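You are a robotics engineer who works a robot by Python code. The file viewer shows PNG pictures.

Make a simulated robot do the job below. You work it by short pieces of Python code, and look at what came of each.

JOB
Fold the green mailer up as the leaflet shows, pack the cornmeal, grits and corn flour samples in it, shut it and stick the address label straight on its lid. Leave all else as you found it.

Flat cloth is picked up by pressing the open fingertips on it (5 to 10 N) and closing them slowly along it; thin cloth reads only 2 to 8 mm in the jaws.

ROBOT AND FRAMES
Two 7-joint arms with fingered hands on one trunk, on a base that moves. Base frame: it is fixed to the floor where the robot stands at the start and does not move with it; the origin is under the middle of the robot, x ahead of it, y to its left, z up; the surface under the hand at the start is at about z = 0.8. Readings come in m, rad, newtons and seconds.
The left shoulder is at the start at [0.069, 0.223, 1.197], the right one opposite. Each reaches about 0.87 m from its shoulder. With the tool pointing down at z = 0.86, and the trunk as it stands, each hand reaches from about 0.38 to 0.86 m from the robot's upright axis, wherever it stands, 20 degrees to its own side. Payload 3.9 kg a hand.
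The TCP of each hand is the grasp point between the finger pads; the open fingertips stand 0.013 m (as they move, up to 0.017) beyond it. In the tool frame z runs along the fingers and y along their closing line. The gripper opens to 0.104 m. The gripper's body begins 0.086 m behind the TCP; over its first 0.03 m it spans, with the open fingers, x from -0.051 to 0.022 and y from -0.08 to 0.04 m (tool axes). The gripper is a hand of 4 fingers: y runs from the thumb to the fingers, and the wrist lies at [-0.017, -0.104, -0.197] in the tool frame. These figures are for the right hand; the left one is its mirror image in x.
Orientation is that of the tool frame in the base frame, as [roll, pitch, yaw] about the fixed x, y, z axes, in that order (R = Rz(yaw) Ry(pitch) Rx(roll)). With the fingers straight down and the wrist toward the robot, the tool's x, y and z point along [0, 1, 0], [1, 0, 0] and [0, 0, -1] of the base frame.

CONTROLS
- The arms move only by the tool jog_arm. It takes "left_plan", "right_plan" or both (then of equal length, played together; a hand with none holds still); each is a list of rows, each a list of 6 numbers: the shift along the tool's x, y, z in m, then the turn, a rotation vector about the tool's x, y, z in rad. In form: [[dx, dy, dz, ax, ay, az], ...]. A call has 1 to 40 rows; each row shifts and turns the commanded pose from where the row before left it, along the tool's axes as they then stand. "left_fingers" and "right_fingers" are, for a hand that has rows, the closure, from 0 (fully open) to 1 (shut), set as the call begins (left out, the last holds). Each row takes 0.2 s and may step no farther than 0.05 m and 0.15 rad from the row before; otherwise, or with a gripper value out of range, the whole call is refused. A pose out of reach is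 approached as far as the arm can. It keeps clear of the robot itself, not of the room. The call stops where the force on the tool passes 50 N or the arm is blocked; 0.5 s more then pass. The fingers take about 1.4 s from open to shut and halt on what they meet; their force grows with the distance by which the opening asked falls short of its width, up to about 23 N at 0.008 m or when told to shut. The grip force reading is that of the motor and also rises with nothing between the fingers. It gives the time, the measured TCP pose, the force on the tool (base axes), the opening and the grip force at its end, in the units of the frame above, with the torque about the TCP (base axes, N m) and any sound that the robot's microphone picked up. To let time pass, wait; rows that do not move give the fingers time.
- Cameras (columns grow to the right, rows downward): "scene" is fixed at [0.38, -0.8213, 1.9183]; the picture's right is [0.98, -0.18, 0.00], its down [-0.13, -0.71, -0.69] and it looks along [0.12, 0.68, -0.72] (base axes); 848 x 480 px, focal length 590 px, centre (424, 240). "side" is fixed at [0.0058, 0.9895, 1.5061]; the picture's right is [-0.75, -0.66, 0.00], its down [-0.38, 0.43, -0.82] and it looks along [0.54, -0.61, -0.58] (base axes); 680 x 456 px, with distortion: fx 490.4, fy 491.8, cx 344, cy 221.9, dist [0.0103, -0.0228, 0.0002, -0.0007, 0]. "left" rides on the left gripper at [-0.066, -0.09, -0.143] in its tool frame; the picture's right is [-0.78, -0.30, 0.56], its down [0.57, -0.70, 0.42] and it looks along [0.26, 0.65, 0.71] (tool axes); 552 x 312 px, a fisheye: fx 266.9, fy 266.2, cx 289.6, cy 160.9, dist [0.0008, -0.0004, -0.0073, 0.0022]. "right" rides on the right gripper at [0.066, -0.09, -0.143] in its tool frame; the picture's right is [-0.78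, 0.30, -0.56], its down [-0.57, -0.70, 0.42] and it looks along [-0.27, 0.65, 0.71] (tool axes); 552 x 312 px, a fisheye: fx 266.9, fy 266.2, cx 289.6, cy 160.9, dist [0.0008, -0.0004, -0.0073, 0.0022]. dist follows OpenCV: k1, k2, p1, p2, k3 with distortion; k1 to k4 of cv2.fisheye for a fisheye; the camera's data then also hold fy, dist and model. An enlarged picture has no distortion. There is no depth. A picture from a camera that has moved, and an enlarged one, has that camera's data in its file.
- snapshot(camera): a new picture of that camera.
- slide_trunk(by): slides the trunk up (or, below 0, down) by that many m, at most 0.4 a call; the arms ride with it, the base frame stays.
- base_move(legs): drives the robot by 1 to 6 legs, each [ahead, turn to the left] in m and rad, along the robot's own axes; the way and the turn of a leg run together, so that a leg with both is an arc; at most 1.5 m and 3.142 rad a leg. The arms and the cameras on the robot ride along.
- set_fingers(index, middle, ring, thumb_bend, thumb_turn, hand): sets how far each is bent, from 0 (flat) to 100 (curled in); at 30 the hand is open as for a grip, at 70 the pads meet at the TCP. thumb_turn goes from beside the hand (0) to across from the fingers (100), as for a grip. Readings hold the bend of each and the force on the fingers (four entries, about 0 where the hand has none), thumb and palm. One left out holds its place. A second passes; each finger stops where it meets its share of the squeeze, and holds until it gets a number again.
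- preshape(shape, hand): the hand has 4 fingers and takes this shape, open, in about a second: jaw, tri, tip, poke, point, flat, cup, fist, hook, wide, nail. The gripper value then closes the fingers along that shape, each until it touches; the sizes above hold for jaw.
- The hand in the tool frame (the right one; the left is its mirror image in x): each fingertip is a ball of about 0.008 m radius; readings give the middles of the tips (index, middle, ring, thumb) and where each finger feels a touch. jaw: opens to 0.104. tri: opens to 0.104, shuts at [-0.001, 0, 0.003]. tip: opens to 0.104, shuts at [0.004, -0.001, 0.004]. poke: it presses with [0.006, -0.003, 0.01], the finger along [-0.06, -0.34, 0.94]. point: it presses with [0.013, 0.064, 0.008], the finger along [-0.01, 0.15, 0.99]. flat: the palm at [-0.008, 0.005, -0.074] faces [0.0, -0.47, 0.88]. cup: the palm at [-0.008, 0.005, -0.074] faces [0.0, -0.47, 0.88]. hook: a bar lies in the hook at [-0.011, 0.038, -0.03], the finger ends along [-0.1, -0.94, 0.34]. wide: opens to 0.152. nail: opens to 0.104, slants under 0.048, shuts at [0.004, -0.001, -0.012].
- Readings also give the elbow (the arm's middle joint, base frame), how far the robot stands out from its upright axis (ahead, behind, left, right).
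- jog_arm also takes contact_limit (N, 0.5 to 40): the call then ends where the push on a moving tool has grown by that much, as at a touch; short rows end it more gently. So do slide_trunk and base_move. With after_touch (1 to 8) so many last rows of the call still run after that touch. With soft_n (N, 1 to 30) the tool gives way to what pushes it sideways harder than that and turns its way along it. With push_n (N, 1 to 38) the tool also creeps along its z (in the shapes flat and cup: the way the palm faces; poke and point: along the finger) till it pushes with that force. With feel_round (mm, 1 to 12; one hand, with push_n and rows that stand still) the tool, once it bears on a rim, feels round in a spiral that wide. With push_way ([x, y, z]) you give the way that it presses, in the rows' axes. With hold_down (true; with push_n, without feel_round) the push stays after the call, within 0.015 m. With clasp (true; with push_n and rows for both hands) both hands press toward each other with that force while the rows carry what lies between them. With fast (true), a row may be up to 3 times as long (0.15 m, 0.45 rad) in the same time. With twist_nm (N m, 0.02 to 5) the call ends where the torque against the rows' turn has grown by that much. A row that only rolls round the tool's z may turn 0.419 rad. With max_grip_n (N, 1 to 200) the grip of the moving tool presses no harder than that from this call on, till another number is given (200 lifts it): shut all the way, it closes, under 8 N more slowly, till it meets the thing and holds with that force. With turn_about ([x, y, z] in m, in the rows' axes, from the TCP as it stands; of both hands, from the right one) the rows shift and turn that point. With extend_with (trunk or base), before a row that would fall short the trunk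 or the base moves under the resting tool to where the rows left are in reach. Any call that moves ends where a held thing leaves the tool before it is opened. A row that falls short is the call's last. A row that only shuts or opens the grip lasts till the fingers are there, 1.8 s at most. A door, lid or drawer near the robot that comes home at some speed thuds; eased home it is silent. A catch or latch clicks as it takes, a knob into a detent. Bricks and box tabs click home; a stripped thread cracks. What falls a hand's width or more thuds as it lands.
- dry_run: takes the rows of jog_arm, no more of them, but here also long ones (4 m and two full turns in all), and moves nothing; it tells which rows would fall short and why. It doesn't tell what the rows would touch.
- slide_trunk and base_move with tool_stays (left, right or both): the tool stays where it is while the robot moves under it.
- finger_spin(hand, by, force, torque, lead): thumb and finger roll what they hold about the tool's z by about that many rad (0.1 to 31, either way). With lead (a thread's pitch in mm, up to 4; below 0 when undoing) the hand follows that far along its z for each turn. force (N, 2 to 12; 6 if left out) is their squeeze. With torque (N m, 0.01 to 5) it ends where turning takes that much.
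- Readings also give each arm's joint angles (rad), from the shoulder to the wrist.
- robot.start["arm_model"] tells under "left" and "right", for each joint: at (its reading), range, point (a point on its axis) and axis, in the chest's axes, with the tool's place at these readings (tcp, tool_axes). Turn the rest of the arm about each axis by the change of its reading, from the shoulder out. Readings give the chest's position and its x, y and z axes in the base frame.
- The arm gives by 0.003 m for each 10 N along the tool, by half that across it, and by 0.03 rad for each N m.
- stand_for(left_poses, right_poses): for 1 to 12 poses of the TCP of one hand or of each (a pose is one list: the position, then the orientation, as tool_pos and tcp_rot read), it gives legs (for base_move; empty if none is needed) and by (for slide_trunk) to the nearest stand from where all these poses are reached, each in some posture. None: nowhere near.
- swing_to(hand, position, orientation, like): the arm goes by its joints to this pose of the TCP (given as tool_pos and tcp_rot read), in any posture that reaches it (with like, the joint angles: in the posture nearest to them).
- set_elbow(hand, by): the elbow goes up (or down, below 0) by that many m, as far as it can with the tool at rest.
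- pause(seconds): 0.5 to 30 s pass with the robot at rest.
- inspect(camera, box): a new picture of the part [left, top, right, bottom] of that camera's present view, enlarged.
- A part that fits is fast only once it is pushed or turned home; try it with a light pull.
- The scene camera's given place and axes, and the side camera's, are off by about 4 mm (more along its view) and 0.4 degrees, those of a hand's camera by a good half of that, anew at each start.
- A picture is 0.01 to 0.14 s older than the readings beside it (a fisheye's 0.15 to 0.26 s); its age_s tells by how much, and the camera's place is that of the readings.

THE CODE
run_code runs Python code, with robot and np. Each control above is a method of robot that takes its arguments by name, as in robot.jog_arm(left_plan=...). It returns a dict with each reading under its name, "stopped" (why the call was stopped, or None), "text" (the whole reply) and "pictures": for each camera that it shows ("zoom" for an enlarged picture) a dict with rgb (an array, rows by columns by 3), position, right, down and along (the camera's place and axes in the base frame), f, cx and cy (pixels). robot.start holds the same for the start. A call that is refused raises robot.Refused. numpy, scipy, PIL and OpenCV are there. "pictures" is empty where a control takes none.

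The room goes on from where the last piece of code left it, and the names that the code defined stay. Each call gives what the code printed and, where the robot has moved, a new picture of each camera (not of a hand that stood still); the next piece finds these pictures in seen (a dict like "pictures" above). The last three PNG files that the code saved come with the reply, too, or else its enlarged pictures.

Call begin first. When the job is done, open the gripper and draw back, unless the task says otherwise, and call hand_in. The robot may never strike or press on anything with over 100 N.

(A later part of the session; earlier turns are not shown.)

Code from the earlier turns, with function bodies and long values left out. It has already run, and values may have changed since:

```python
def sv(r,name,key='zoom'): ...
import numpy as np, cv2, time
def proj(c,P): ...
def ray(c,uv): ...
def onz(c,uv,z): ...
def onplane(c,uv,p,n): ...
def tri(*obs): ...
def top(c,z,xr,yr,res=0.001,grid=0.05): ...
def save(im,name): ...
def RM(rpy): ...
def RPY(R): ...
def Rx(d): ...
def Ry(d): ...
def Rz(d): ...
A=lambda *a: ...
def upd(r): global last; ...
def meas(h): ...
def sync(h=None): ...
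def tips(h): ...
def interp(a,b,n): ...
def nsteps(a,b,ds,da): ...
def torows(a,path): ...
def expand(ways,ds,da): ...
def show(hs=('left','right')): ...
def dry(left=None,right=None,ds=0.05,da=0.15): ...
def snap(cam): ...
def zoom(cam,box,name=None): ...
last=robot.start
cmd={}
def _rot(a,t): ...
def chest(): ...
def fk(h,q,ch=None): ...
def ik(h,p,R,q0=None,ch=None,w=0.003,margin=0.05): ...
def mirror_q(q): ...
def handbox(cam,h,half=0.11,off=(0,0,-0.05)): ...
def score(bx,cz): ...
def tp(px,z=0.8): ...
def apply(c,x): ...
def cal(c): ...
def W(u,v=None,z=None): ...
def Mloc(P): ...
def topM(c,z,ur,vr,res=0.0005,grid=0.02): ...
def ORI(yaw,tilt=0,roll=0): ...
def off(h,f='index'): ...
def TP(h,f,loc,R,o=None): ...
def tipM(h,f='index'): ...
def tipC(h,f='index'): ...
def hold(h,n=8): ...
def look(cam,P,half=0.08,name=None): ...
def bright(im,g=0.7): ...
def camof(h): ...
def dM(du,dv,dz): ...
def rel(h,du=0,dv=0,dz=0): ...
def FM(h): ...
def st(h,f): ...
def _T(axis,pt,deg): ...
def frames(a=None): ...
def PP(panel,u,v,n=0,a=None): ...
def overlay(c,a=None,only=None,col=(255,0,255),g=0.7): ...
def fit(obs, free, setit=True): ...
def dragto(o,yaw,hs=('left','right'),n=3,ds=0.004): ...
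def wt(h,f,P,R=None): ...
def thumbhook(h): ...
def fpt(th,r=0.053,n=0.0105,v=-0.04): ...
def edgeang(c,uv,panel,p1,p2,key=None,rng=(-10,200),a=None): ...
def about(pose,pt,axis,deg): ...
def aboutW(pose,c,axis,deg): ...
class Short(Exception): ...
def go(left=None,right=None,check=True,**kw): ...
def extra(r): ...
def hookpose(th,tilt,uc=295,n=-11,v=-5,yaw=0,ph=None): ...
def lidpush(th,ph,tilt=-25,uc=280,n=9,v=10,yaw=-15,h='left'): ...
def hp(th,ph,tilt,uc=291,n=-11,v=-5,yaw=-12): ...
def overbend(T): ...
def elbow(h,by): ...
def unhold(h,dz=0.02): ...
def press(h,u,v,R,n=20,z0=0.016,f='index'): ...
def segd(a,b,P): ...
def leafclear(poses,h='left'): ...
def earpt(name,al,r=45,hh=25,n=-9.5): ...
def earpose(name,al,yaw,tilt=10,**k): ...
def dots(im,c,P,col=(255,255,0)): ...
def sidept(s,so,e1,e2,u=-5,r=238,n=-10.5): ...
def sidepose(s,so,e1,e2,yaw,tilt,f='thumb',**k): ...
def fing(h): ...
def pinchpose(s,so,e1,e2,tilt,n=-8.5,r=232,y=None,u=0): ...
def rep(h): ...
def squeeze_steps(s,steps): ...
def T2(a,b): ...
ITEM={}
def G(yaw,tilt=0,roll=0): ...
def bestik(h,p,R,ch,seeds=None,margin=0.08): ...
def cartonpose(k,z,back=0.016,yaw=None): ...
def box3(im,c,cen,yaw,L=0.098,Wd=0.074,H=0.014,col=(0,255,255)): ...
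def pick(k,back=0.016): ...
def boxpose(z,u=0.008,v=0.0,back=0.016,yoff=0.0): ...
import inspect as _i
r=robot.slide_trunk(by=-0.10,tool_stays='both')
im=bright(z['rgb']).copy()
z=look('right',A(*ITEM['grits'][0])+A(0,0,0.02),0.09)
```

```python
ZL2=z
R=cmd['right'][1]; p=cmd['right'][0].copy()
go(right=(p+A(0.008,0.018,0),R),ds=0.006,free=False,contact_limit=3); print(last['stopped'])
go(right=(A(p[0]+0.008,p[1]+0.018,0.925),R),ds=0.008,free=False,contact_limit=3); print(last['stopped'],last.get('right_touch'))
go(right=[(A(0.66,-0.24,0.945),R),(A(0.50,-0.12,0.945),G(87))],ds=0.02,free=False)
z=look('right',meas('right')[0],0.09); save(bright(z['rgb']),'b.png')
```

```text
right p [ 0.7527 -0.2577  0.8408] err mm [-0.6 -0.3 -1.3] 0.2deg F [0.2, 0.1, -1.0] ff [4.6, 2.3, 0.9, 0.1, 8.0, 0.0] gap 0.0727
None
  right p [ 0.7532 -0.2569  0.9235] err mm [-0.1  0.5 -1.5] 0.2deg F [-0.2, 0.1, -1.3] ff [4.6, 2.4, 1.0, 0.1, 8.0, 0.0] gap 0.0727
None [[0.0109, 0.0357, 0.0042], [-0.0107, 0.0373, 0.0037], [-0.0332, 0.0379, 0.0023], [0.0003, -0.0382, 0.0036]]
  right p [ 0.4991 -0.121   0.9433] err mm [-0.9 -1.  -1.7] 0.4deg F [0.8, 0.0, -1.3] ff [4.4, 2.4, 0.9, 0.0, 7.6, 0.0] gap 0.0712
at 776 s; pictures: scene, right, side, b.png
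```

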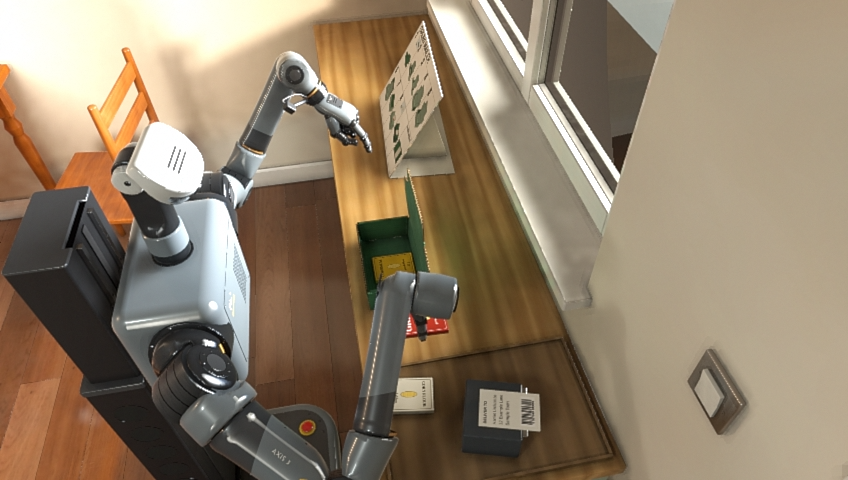

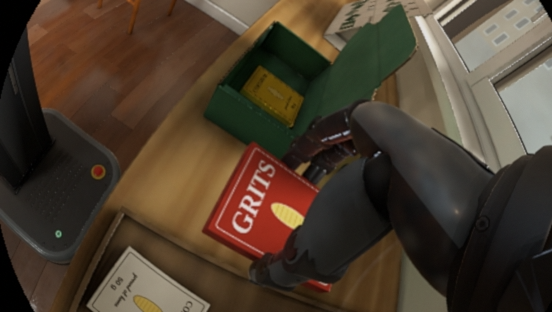

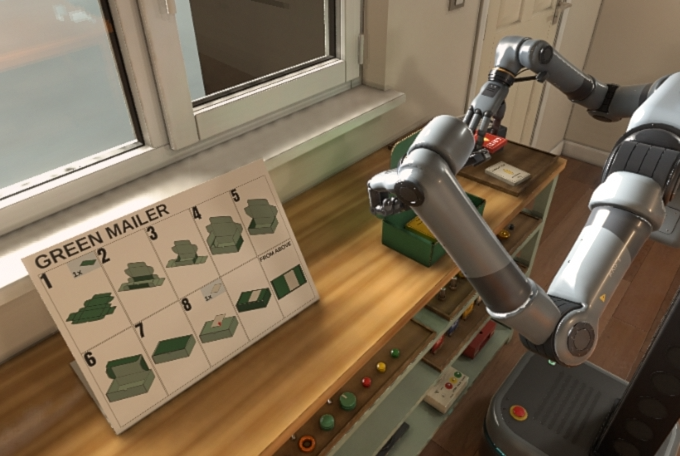

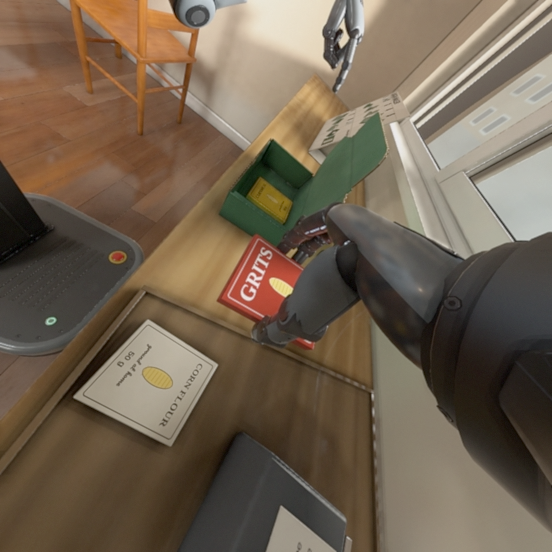

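```python
r=robot.slide_trunk(by=0.098,tool_stays='both'); upd(r); print(r['stopped'],extra(r)); sync('left'); sync('right')
go(right=[(A(0.465,-0.04,0.94),G(90)),boxpose(0.115,u=0.004,back=0.004,yoff=-0.001)],ds=0.02,free=False,hold=2)
p,R=meas('right')
z=look('left',W(0,0,0.07),0.11); im=bright(z['rgb']).copy(); box3(im,z,p+R@A(-0.004,-0.001,0.001),0); box3(im,z,W(0.008,0,0.018),0,col=(255,0,255)); save(im,'a.png')
z=look('right',p,0.08); im=bright(z['rgb']).copy(); box3(im,z,p+R@A(-0.004,-0.001,0.001),0); save(im,'b.png')
```

```text
None 
  right p [0.4688 0.1367 0.9145] err mm [-0.2 -0.3 -0.5] 0.4deg F [0.2, -0.6, -0.5] ff [4.9, 2.5, 0.9, 0.0, 8.1, 0.1] gap 0.0699
at 782 s; pictures: scene, right, side, a.png, b.png
```

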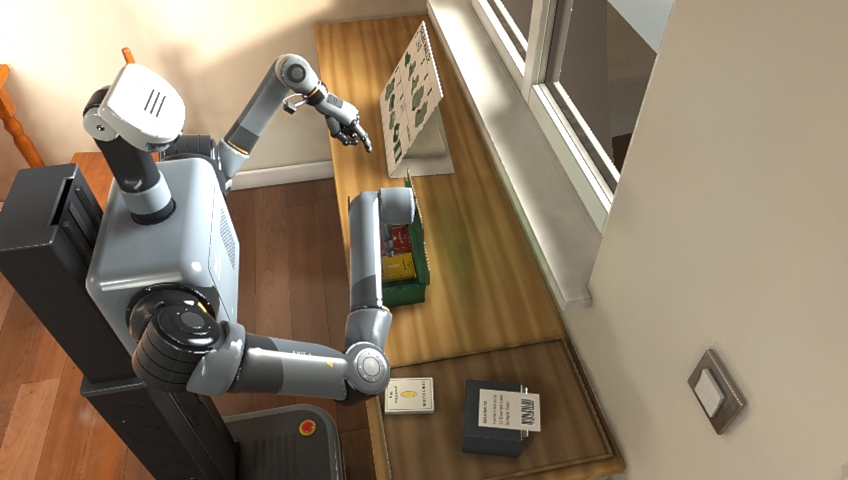

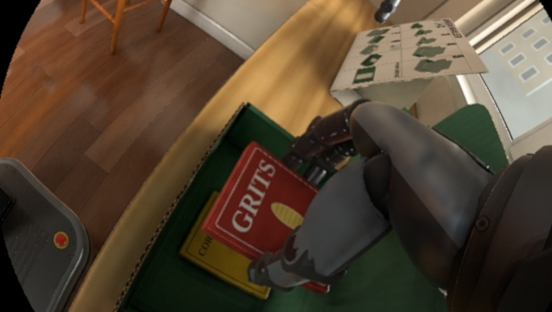

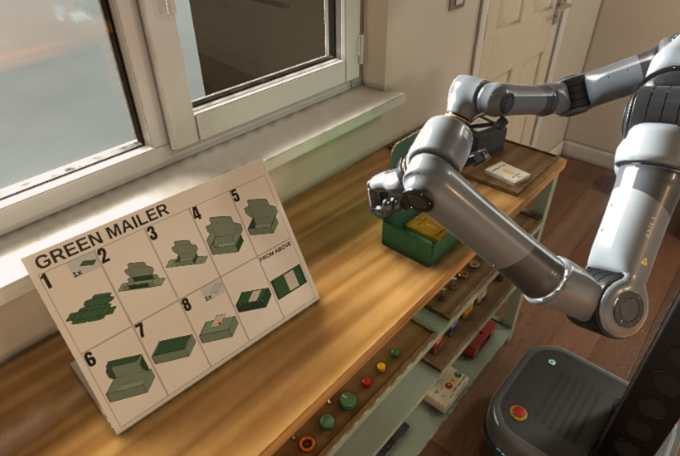

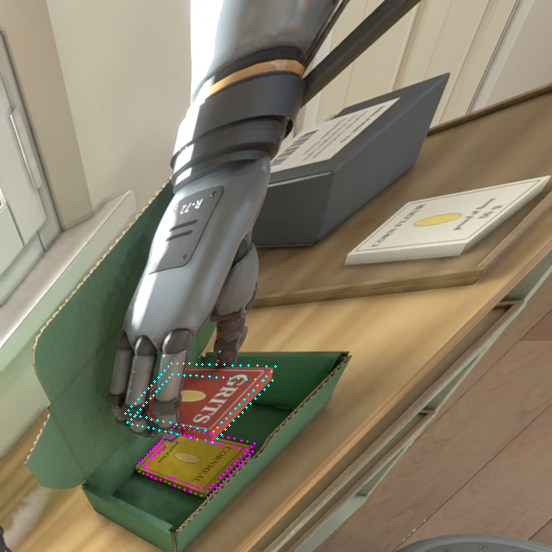

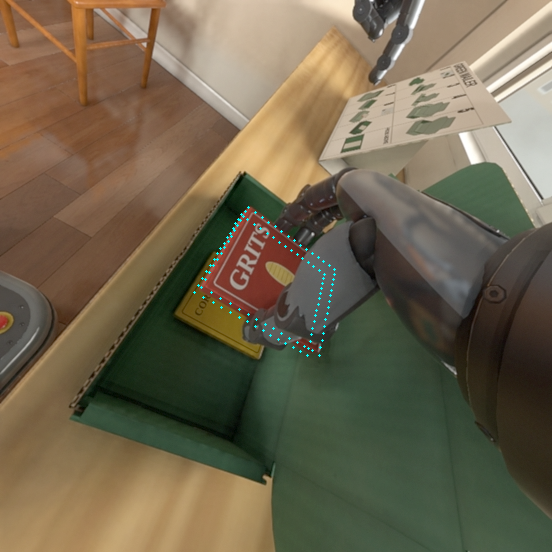

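```python
go(right=boxpose(0.05,u=0.007,back=0.004,yoff=-0.001),ds=0.008,free=False,contact_limit=3,hold=1); print(last['stopped'])
r=go(right=boxpose(0.024,u=0.007,back=0.004,yoff=-0.001),ds=0.0015,contact_limit=2.0,free=False); print(r['stopped'],meas('right')[0],last.get('right_touch'))
zz=meas('right')[0][2]
assert 0.826<zz<0.840
go(right=(None,None),rf=0.13,hold=6,free=False); print(last.get('right_touch'))
go(right=boxpose(0.13,u=0.004,back=0.004,yoff=-0.001),ds=0.012,free=False)
go(right=[(A(0.46,-0.03,0.94),G(86)),cartonpose('flour',0.93)],ds=0.03,rf=0.03)
z=look('left',W(0,0,0.02),0.10,'a.png')
z=look('right',A(*ITEM['flour'][0]),0.09); im=bright(z['rgb']).copy(); box3(im,z,ITEM['flour'][0],ITEM['flour'][1]); save(im,'b.png')
```

```text
right p [0.4708 0.1361 0.8503] err mm [-1.2 -0.9  0.3] 0.4deg F [0.3, -0.1, -0.1] ff [4.7, 2.3, 0.8, 0.1, 7.6, 0.0] gap 0.0709
None
  > stopped in row 18 (right hand): the force on the tool changed by as much as was asked; the commanded pose now lies on the row's line, as far along as the tool got
  STOP stopped in row 18 (right hand): the force on the tool changed by as much as was asked; the commanded pose now lies on the row's line, as far along as the tool got
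  right p [0.4717 0.1365 0.828 ] err mm [0. 0. 0.] 0.0deg F [0.3, -0.3, 1.7] ff [4.4, 2.2, 1.0, 0.0, 7.6, 0.0] gap 0.0705
stopped in row 18 (right hand): the force on the tool changed by as much as was asked; the commanded pose now lies on the row's line, as far along as the tool got [0.4717 0.1365 0.828 ] [[0.0107, 0.0366, 0.0043], [-0.0101, 0.0356, 0.0032], [-0.034, 0.0372, 0.0017], [0.0001, -0.0392, 0.0029]]
  right p [0.4717 0.1365 0.8278] err mm [ 0.   0.  -0.2] 0.1deg F [0.0, 0.3, 0.2] ff [0.1, 0.0, 0.0, 0.0, 0.1, 0.0] gap 0.0898
None
  right p [0.4687 0.1361 0.9292] err mm [-0.3 -0.9 -0.8] 0.3deg F [0.4, 0.4, -0.7] ff [0.0, 0.0, 0.0, 0.0, 0.1, 0.0] gap 0.0898
  right p [ 0.4445 -0.2161  0.9308] err mm [1.8 0.3 0.8] 0.6deg F [0.5, -0.4, 0.4] ff [0.0, 0.1, 0.1, 0.0, 0.0, 0.0] gap 0.0956
at 797 s; pictures: scene, right, side, a.png, b.png
```

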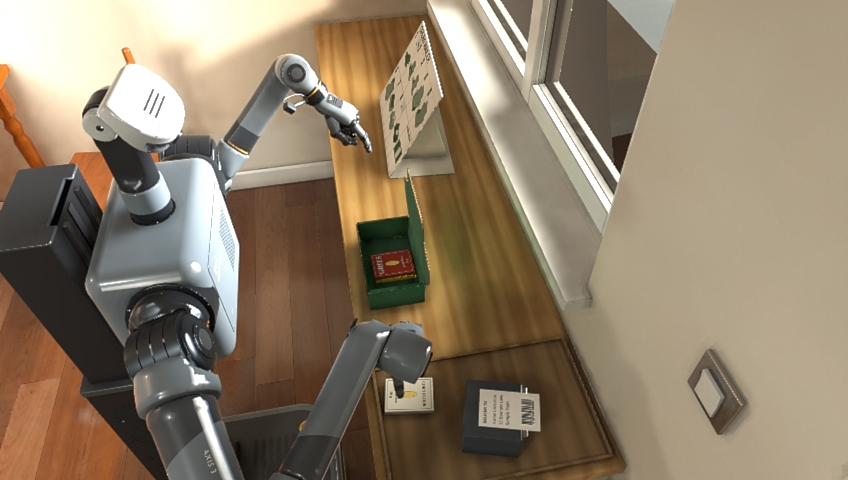

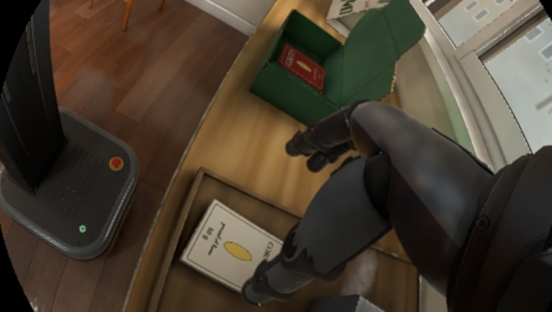

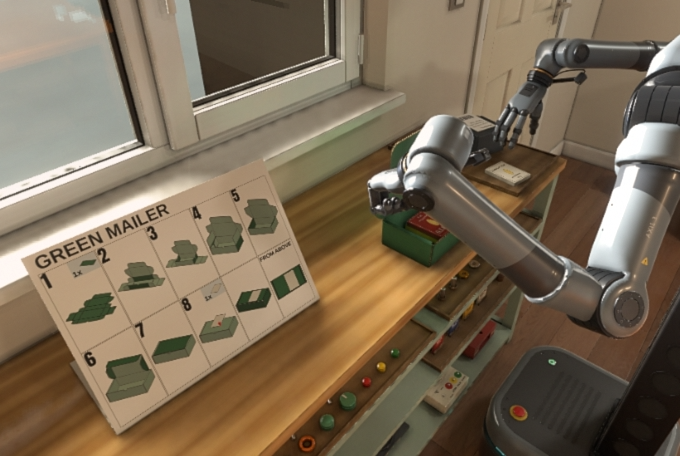

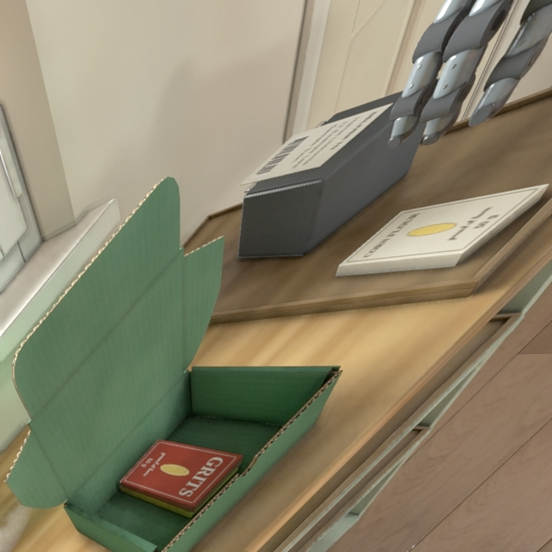

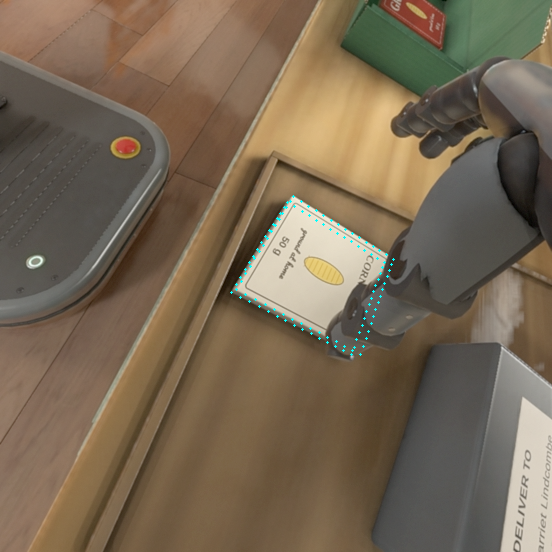

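```python
go(right=cartonpose('flour',0.85),ds=0.012,hold=1)
z0=pick('flour')
R=cmd['right'][1]; p=cmd['right'][0].copy()
go(right=(A(p[0],p[1],0.93),R),ds=0.012,free=False)
go(right=[(A(0.455,-0.04,0.93),G(90)),boxpose(0.115,u=0.008,yoff=-0.001)],ds=0.02,free=False,hold=2)
p,R=meas('right'); print(last.get('right_touch'))
z=look('left',W(0,0,0.07),0.11); im=bright(z['rgb']).copy(); box3(im,z,p+R@A(-0.016,-0.001,0.001),0); box3(im,z,W(0.007,0,0.028),0,col=(255,0,255)); save(im,'a.png')
z=look('right',p,0.08); im=bright(z['rgb']).copy(); box3(im,z,p+R@A(-0.016,-0.001,0.001),0); save(im,'b.png')
```

```text
right p [ 0.4429 -0.2164  0.8477] err mm [ 0.2  0.  -2.3] 0.2deg F [0.3, -0.3, -0.1] ff [0.0, 0.1, 0.1, 0.0, 0.1, 0.0] gap 0.0956
down [ 0.4447 -0.2168  0.8204] stopped in row 7 (right hand): the force on the tool changed by as much as was asked; the commanded pose now lies on the row's line, as far along as the tool got [0.1, 1.0, 0.0, 0.1, 0.1, 0.0] [None, [-0.0109, 0.0549, 0.0125], None, None]
  right p [ 0.4437 -0.2169  0.8219] err mm [-1.  -0.1  0. ] 0.1deg F [-0.3, -0.2, 0.3] ff [4.1, 2.5, 1.7, 0.1, 8.3, 0.0] gap 0.0709
[[0.0115, 0.0437, 0.0035], [-0.0116, 0.045, 0.0044], [-0.033, 0.0435, 0.0001], [-0.0005, -0.0427, 0.0034]] [[0.0112, 0.039, 0.0043], [-0.0111, 0.038, 0.0047], [-0.0333, 0.0387, 0.0027], [-0.0006, -0.0361, 0.0038]]
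  right p [ 0.4432 -0.2172  0.8423] err mm [-1.5 -0.4  0.4] 0.2deg F [0.5, 0.6, -1.3] ff [3.9, 2.6, 1.6, 0.0, 8.3, 0.0] gap 0.0709
[[0.0105, 0.0386, 0.0038], [-0.0115, 0.0377, 0.0041], [-0.0328, 0.0384, 0.0018], [0.0008, -0.0362, 0.0039]]
  right p [ 0.4421 -0.2157  0.9305] err mm [-2.6  1.1  0.5] 0.1deg F [-0.5, 0.1, -0.2] ff [4.1, 2.5, 1.4, 0.0, 8.1, 0.0] gap 0.0712
  right p [0.4583 0.1382 0.9144] err mm [-2.7  1.2 -0.6] 0.4deg F [0.1, 0.4, -0.6] ff [3.8, 2.5, 1.2, 0.1, 7.7, 0.0] gap 0.0712
[[0.0108, 0.0391, 0.0043], [-0.0103, 0.0376, 0.0034], [-0.0331, 0.0376, 0.0024], [-0.0001, -0.0361, 0.0032]]
at 812 s; pictures: scene, right, side, a.png, b.png
```

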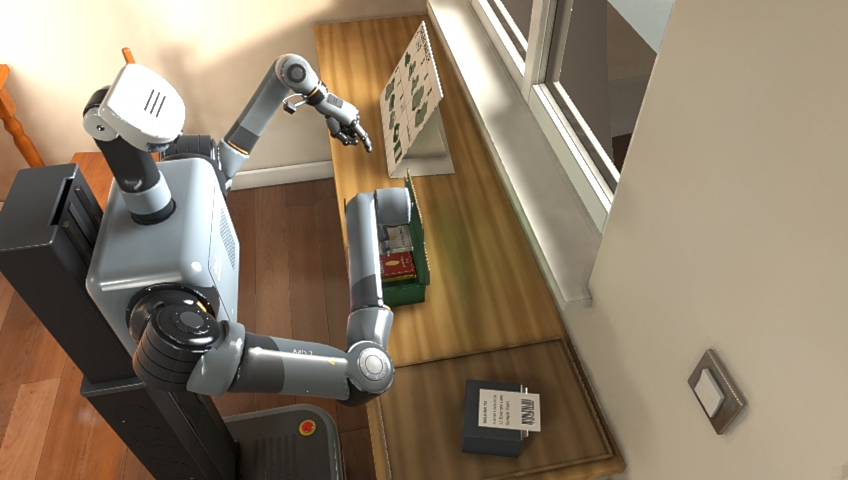

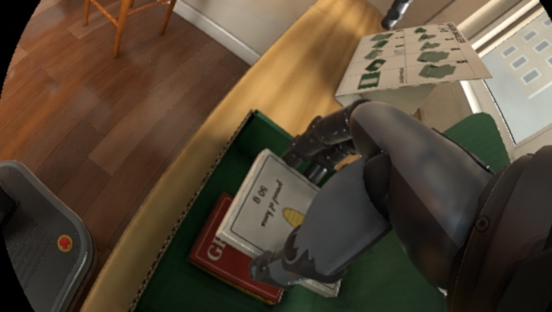

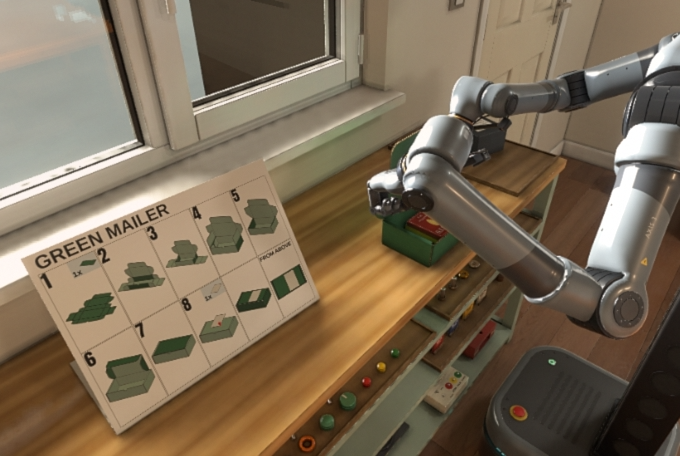

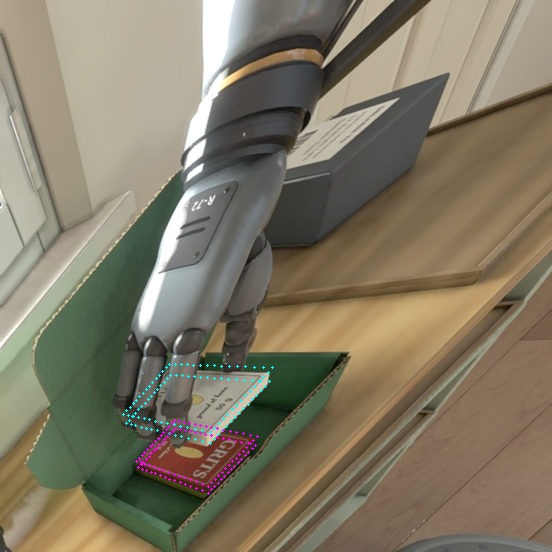

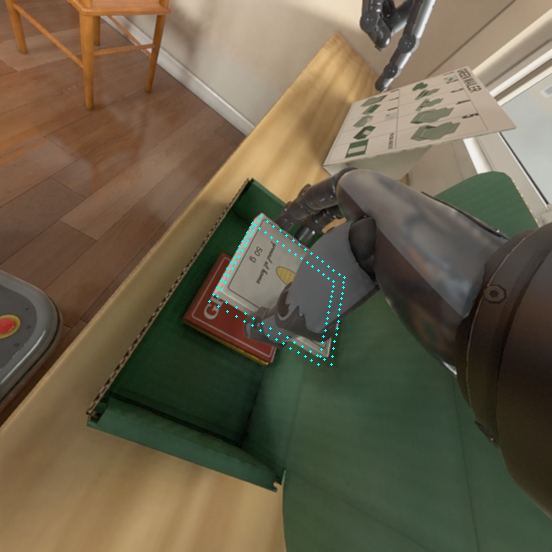

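```python
go(right=boxpose(0.058,u=0.009,yoff=0.001),ds=0.008,free=False,contact_limit=3,hold=1); print(last['stopped'])
r=go(right=boxpose(0.034,u=0.009,yoff=0.001),ds=0.0015,contact_limit=2.0,free=False); print(r['stopped'],meas('right')[0],last.get('right_touch'))
zz=meas('right')[0][2]
assert 0.835<zz<0.852
go(right=(None,None),rf=0.13,hold=6,free=False); print(last.get('right_touch'))
go(right=boxpose(0.13,u=0.006),ds=0.012,free=False)
go(right=(A(0.44,-0.12,0.98),G(80)),ds=0.03,rf=0.03,max_grip_n=200)
z=look('left',W(0,0,0.04),0.10,'a.png')
z=look('scene',W(0,0,0.05),0.12); im=bright(z['rgb']).copy(); box3(im,z,W(0.008,0,0.04),0); save(im,'b.png')
look('side',A(0.58,0.60,0.92),0.16,'c.png');
```

```text
right p [0.4607 0.1371 0.8592] err mm [-1.3  2.1  1.2] 0.4deg F [-1.0, 0.5, -0.7] ff [3.9, 2.5, 1.2, 0.0, 7.8, 0.1] gap 0.0712
None
  > stopped in row 14 (right hand): the force on the tool changed by as much as was asked; the commanded pose now lies on the row's line, as far along as the tool got
  STOP stopped in row 14 (right hand): the force on the tool changed by as much as was asked; the commanded pose now lies on the row's line, as far along as the tool got
  right p [0.459  0.1364 0.8415] err mm [0. 0. 0.] 0.0deg F [-0.5, 1.9, 1.5] ff [3.9, 2.5, 2.2, 0.0, 7.7, 0.1] gap 0.0714
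stopped in row 14 (right hand): the force on the tool changed by as much as was asked; the commanded pose now lies on the row's line, as far along as the tool got [0.459  0.1364 0.8415] [[0.0108, 0.0388, 0.0036], [-0.0112, 0.0378, 0.0033], [-0.0329, 0.0383, 0.0026], [-0.0005, -0.0368, 0.0027]]
  right p [0.459  0.1362 0.8412] err mm [ 0.  -0.2 -0.3] 0.1deg F [0.0, -0.2, 0.2] ff [0.1, 0.0, 0.0, 0.0, 0.0, 0.0] gap 0.0898
None
  right p [0.4584 0.1345 0.9294] err mm [-0.6 -1.5 -0.6] 0.3deg F [-0.1, 0.7, 0.5] ff [0.0, 0.0, 0.0, 0.1, 0.0, 0.0] gap 0.0899
  right p [ 0.4393 -0.1181  0.9811] err mm [-0.7  1.9  1.1] 0.5deg F [-0.7, -0.3, -0.9] ff [0.1, 0.0, 0.0, 0.1, 0.0, 0.0] gap 0.1
at 825 s; pictures: scene, right, side, a.png, b.png, c.png
```

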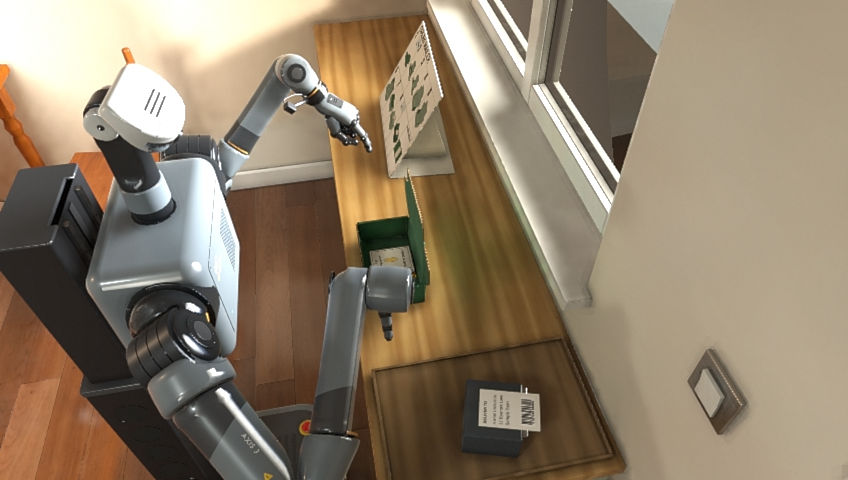

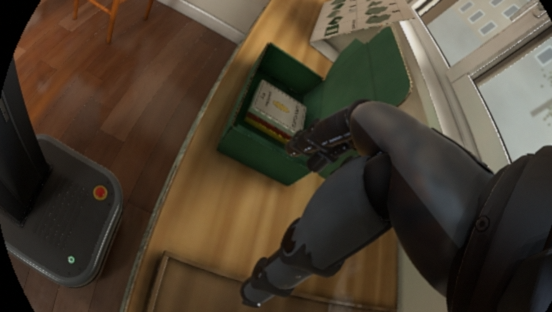

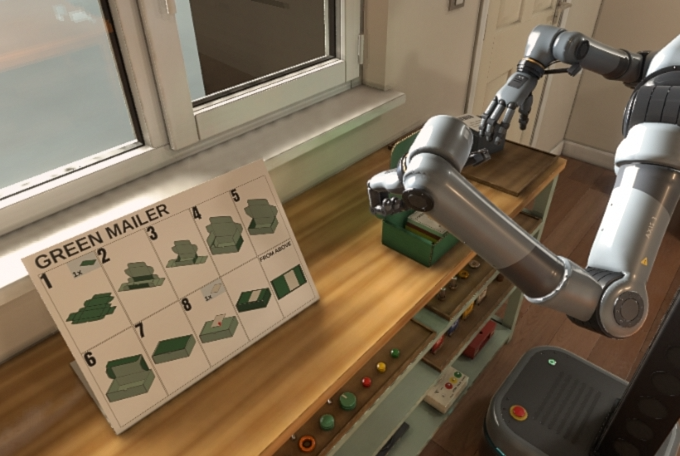

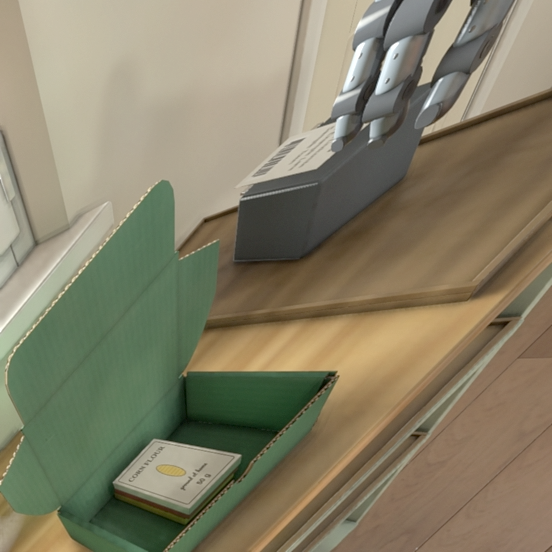

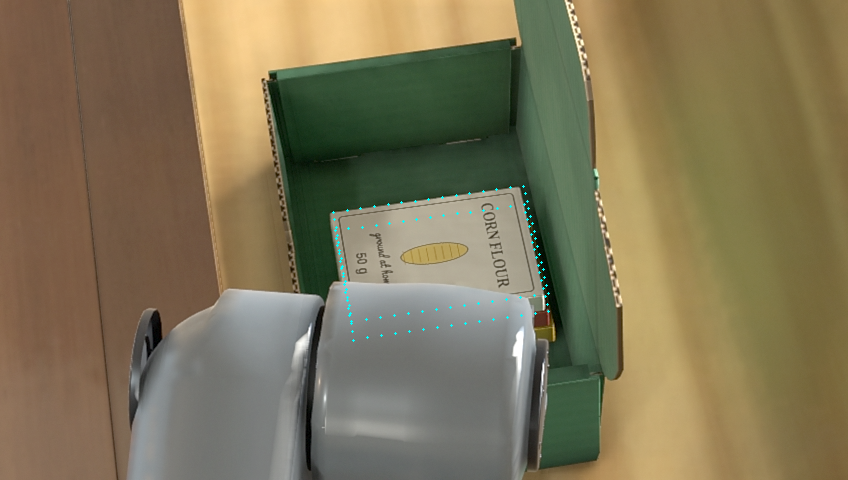

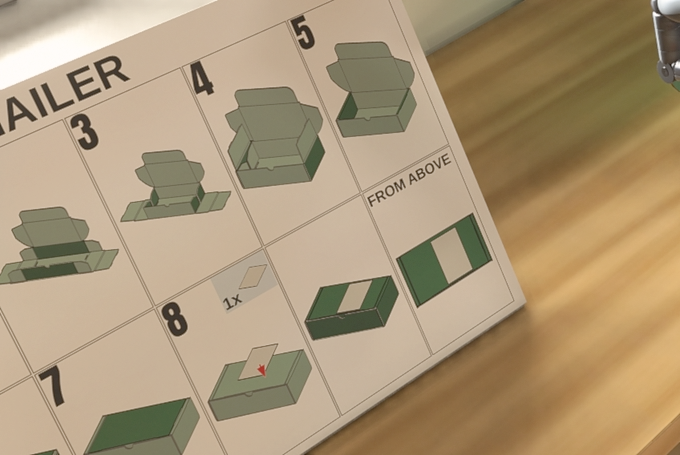

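```python
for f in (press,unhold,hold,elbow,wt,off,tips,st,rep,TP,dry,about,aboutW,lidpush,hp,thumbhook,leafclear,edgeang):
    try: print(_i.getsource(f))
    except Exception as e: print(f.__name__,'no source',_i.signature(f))
go(left=(A(0.40,0.22,1.06),G(-20)),right=(A(0.40,-0.28,1.04),G(25)),ds=0.03)
print(last['left_elbow'],last['right_elbow'],last['stands out'])
```

```text
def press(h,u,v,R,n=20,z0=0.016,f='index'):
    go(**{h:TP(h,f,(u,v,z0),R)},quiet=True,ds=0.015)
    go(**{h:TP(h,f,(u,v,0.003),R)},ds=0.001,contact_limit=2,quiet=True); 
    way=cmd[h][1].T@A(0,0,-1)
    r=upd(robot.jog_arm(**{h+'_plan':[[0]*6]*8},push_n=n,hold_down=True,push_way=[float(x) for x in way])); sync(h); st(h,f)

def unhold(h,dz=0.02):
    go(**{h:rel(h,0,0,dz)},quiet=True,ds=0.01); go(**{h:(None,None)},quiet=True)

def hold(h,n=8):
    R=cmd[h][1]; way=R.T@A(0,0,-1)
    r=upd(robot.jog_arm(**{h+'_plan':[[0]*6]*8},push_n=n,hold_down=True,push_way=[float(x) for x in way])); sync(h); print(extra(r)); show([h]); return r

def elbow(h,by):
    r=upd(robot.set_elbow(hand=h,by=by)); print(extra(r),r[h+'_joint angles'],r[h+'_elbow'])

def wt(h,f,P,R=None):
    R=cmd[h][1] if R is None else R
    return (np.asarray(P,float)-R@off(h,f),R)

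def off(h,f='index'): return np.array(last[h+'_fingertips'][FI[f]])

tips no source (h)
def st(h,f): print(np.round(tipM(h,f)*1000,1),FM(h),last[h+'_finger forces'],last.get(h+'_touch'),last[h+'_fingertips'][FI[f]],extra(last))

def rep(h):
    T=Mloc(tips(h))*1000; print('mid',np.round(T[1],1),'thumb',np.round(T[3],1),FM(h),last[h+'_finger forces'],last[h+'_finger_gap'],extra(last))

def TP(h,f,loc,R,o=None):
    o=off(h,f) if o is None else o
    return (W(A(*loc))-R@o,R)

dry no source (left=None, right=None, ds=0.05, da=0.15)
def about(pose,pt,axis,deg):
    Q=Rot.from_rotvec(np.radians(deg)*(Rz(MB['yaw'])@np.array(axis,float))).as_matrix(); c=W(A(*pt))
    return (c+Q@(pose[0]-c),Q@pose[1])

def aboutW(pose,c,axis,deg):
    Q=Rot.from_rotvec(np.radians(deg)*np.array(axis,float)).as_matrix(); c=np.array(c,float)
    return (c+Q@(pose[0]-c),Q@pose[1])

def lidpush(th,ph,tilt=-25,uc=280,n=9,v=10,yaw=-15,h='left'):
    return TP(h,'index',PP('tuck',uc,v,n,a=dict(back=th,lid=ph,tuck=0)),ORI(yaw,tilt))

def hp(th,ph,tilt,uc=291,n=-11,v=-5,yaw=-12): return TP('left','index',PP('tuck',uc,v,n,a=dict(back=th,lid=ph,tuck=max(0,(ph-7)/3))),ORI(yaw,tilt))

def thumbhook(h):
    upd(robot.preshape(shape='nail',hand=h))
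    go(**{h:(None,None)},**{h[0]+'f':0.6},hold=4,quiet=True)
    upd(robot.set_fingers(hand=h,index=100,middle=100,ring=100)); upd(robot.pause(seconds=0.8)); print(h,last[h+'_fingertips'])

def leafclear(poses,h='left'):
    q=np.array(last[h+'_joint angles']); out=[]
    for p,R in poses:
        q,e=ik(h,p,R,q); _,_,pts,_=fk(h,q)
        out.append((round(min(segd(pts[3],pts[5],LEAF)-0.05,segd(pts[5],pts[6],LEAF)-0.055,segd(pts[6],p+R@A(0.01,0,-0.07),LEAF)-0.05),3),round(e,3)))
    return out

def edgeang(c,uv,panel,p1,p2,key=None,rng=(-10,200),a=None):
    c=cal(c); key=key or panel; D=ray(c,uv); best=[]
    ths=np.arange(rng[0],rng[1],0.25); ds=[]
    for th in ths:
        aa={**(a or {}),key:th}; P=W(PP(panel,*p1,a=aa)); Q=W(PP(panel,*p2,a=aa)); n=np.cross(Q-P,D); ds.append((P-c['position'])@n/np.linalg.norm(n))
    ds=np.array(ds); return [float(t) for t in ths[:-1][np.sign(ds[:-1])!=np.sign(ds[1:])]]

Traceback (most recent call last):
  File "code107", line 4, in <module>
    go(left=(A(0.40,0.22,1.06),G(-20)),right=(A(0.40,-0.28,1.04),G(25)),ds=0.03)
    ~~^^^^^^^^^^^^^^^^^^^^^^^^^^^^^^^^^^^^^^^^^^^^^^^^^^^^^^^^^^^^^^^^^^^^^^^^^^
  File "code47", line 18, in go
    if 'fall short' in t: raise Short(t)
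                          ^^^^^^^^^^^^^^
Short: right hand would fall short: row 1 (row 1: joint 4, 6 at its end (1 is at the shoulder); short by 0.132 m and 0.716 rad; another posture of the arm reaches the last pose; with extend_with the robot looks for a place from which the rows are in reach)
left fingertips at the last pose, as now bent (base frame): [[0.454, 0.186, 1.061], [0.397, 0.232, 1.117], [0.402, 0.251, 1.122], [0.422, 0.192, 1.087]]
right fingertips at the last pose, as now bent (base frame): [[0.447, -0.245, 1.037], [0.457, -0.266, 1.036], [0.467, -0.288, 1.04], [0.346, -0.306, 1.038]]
at 825 s; pictures: scene, side
```

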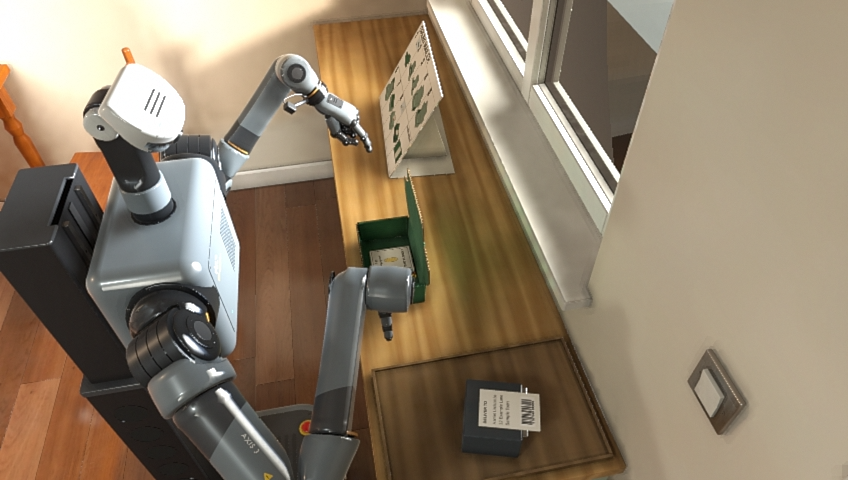

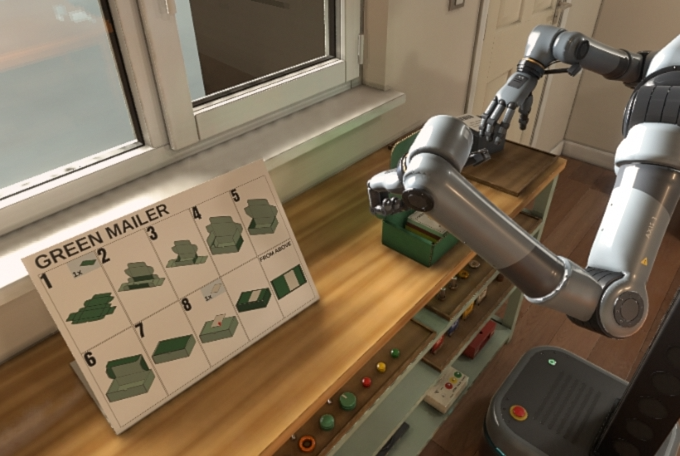

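```python
go(left=(A(0.42,0.24,1.0),G(-70)),ds=0.03)
print(last['left_elbow'],last['right_elbow'],last['stands out'])
x,y,hd=last['robot x, y, heading']
x1=-0.17; tx,ty=-0.05,0.138
a=np.arctan2(ty-y,tx-x1); d=np.hypot(ty-y,tx-x1)
r=upd(robot.base_move(legs=[[x1-x,0],[0,float(a-hd)],[float(d),0],[0,float(-a)]])); print(r['stopped'],extra(r),r['robot x, y, heading']); sync('left'); sync('right'); show(['left','right'])
```

```text
left p [0.4201 0.2388 0.9992] err mm [ 0.1 -1.2 -0.8] 0.1deg F [-0.5, 0.4, 0.3] ff [0.2, 0.1, 0.1, 0.0, 0.0, 0.1] gap 0.0959
[0.1053, 0.3815, 1.0288] [0.2622, -0.5165, 1.0724] [0.462, 0.242, 0.541, 0.514]
None  [-0.0487, 0.14, -0.001]
  left p [0.3356 0.4536 1.0007] err mm [0. 0. 0.] 0.0deg F [-0.9, 0.9, -0.1] ff [0.0, 0.0, 0.0, 0.1, 0.1, 0.1] gap 0.0959
  right p [0.3531 0.094  0.9796] err mm [0. 0. 0.] 0.0deg F [0.4, 0.4, 0.2] ff [0.0, 0.0, 0.0, 0.0, 0.0, 0.0] gap 0.1
at 836 s; pictures: scene, right, left, side
```

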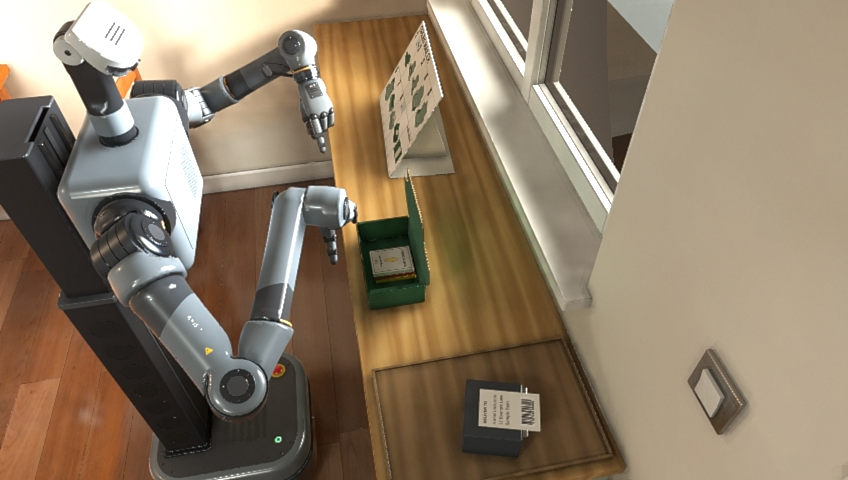

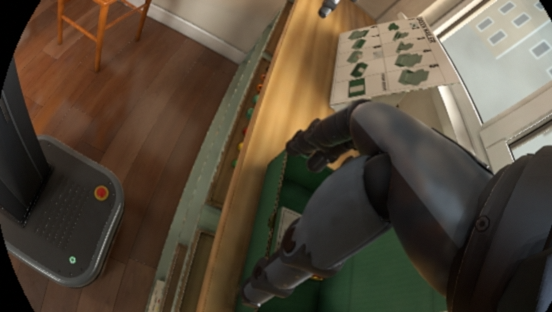

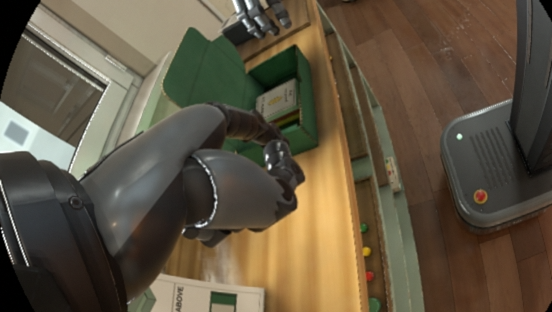

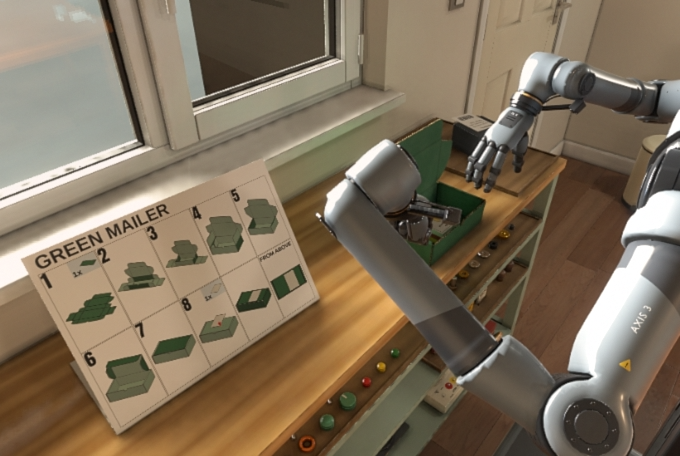

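```python
for cam,nm in(('scene','a.png'),('left','b.png')):
    z=look(cam,W(0.03,0,0.11),0.17)
    o=overlay(z)
    print(type(o))
    if o is not None: save(o,nm)
print(PP('lid',127.5,0,0),PP('lid',252,0,0),PP('tuck',309,0,0),PP('lfR',200,-159.5,0),PP('lfR',200,-159.5,0,a={'lfR':90}),PP('lfR',200,-145,-9,a={'lfR':0}))
```

```text
<class 'numpy.ndarray'>
<class 'numpy.ndarray'>
[0.0676 0.     0.0646] [0.0676 0.     0.1891] [0.0676 0.     0.2461] [ 0.0676 -0.1595  0.1371] [ 0.0136 -0.1055  0.1371] [ 0.0766 -0.145   0.1371]
at 836 s; pictures: a.png, b.png
```

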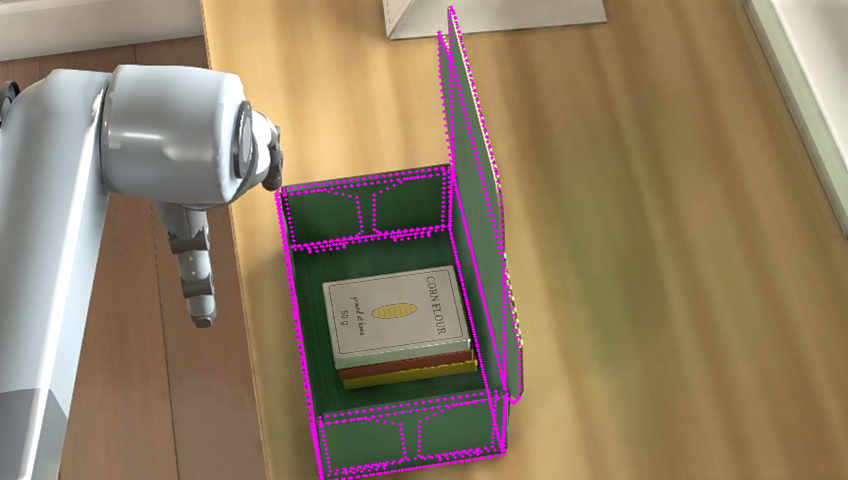

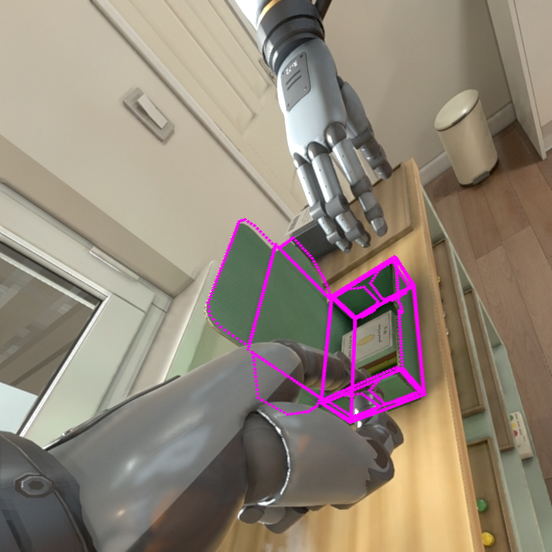

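```python
R=ORI(90)
go(right=[(W(-0.02,0,0.16),R),(W(0.008,0,0.11),R)],ds=0.02,rf=0.03,hold=1)
go(right=(W(0.010,0,0.03),R),ds=0.006,contact_limit=3); print(last.get('right_touch'))
r=go(right=(W(0.010,0,0.008),R),ds=0.0015,contact_limit=2,free=False); print(last.get('right_touch'))
def flappose(side,ph,yaw=-75,roll=-8,tilt=0,s=207,d=42,n=-9,lid=None):
    sg=1 if side=='L' else -1; h='left' if side=='L' else 'right'
    a={'lf'+side:ph}
    if lid is not None: a['lid']=lid
    return TP(h,'index',PP('lf'+side,s,sg*(105.5+d),n,a=a),ORI(sg*yaw,tilt,sg*roll))
for yaw,roll in((-90,-12),(-75,-8),(-70,-5)):
    ps=[flappose('L',ph,yaw,roll) for ph in(-30,0,30,60,100)]
    print(yaw,roll,leafclear(ps))
```

```text
right p [0.4767 0.1333 0.9096] err mm [-0.3 -2.7 -0.4] 0.1deg F [0.6, -0.2, -0.4] ff [0.0, 0.1, 0.1, 0.0, 0.1, 0.0] gap 0.1
  right p [0.4795 0.1365 0.8303] err mm [0.5 0.5 0.3] 0.1deg F [0.4, -0.4, 0.0] ff [0.0, 0.1, 0.0, 0.0, 0.1, 0.0] gap 0.1
None
  > stopped in row 12 (right hand): the force on the tool changed by as much as was asked; the commanded pose now lies on the row's line, as far along as the tool got
  STOP stopped in row 12 (right hand): the force on the tool changed by as much as was asked; the commanded pose now lies on the row's line, as far along as the tool got
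  right p [0.4793 0.1361 0.8156] err mm [0. 0. 0.] 0.0deg F [0.0, 0.3, 0.1] ff [0.0, 0.6, 0.0, 0.0, 0.0, 0.0] gap 0.1
[None, [-0.0118, 0.0611, 0.0127], None, None]
-90 -12 [(np.float64(0.024), 0.0), (np.float64(0.031), 0.0), (np.float64(0.048), 0.0), (np.float64(0.068), 0.0), (np.float64(0.087), 0.0)]
-75 -8 [(np.float64(0.055), 0.0), (np.float64(0.066), 0.0), (np.float64(0.084), 0.0), (np.float64(0.104), 0.0), (np.float64(0.125), 0.0)]
-70 -5 [(np.float64(0.073), 0.0), (np.float64(0.084), 0.0), (np.float64(0.102), 0.0), (np.float64(0.122), 0.0), (np.float64(0.142), 0.0)]
at 845 s; pictures: scene, right, side
```

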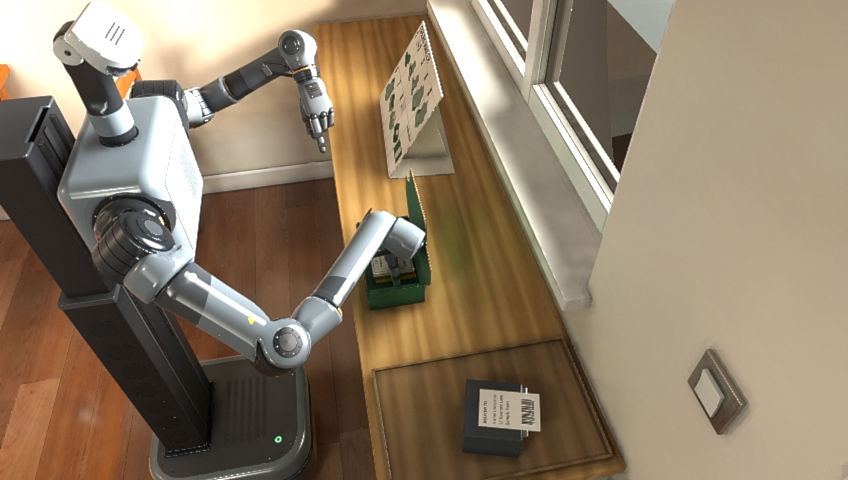

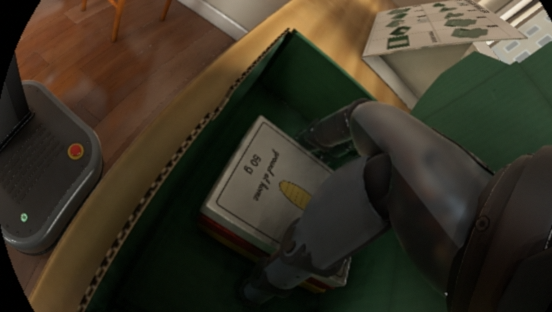

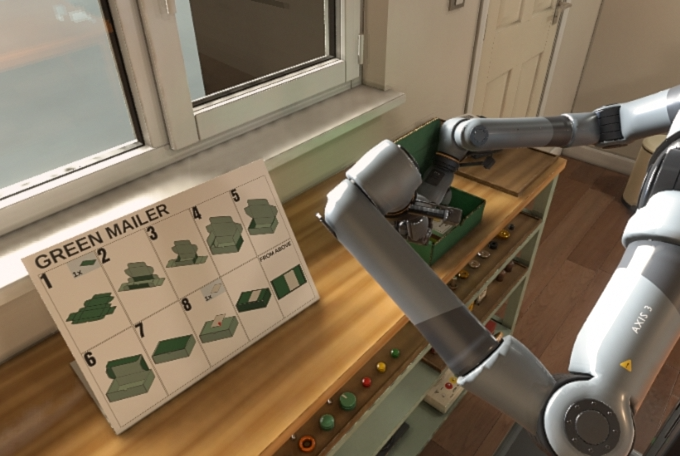

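```python
hold('right',15); print(last.get('right_touch'))
R=ORI(-75,0,-8)
go(left=[TP('left','index',(-0.02,0.20,0.20),R),TP('left','index',(0.06,0.185,0.20),R)],ds=0.02)
go(left=[TP('left','index',(0.098,0.175,0.19),R),TP('left','index',(0.10,0.148,0.147),R)],ds=0.01,contact_limit=2,hold=1); st('left','index')
z=look('scene',W(0.03,0.02,0.12),0.15); save(overlay(z,only=['lid','tuck','lfL','lfR']),'a.png')
z=look('left',W(0.05,0.11,0.12),0.11); save(overlay(z,only=['lid','tuck','lfL','lfR']),'b.png')
```

```text
right p [0.4798 0.1375 0.813 ] err mm [0. 0. 0.] 0.0deg F [-0.6, -2.7, 16.1] ff [0.0, 14.5, 0.1, 0.0, 1.2, 0.1] gap 0.0951
[None, [-0.0087, 0.0603, 0.0112], None, [0.0002, -0.0605, 0.0089]]
  left p [0.5256 0.384  0.999 ] err mm [ 0.5 -0.4  0.3] 0.5deg F [-0.8, 0.0, -0.4] ff [0.0, 0.0, 0.0, 0.0, 0.0, 0.0] gap 0.0959
  left p [0.5664 0.3478 0.9449] err mm [ 1.3  0.4 -0.8] 0.1deg F [-1.3, 0.0, -0.7] ff [0.1, 0.0, 0.1, 0.0, 0.0, 0.0] gap 0.0959
[101.2 148.4 146.1] [-1.3  0.  -0.7] [0.1, 0.0, 0.1, 0.0, 0.0, 0.0] None [-0.0127, 0.0622, 0.0005]
at 857 s; pictures: scene, right, left, side, a.png, b.png
```

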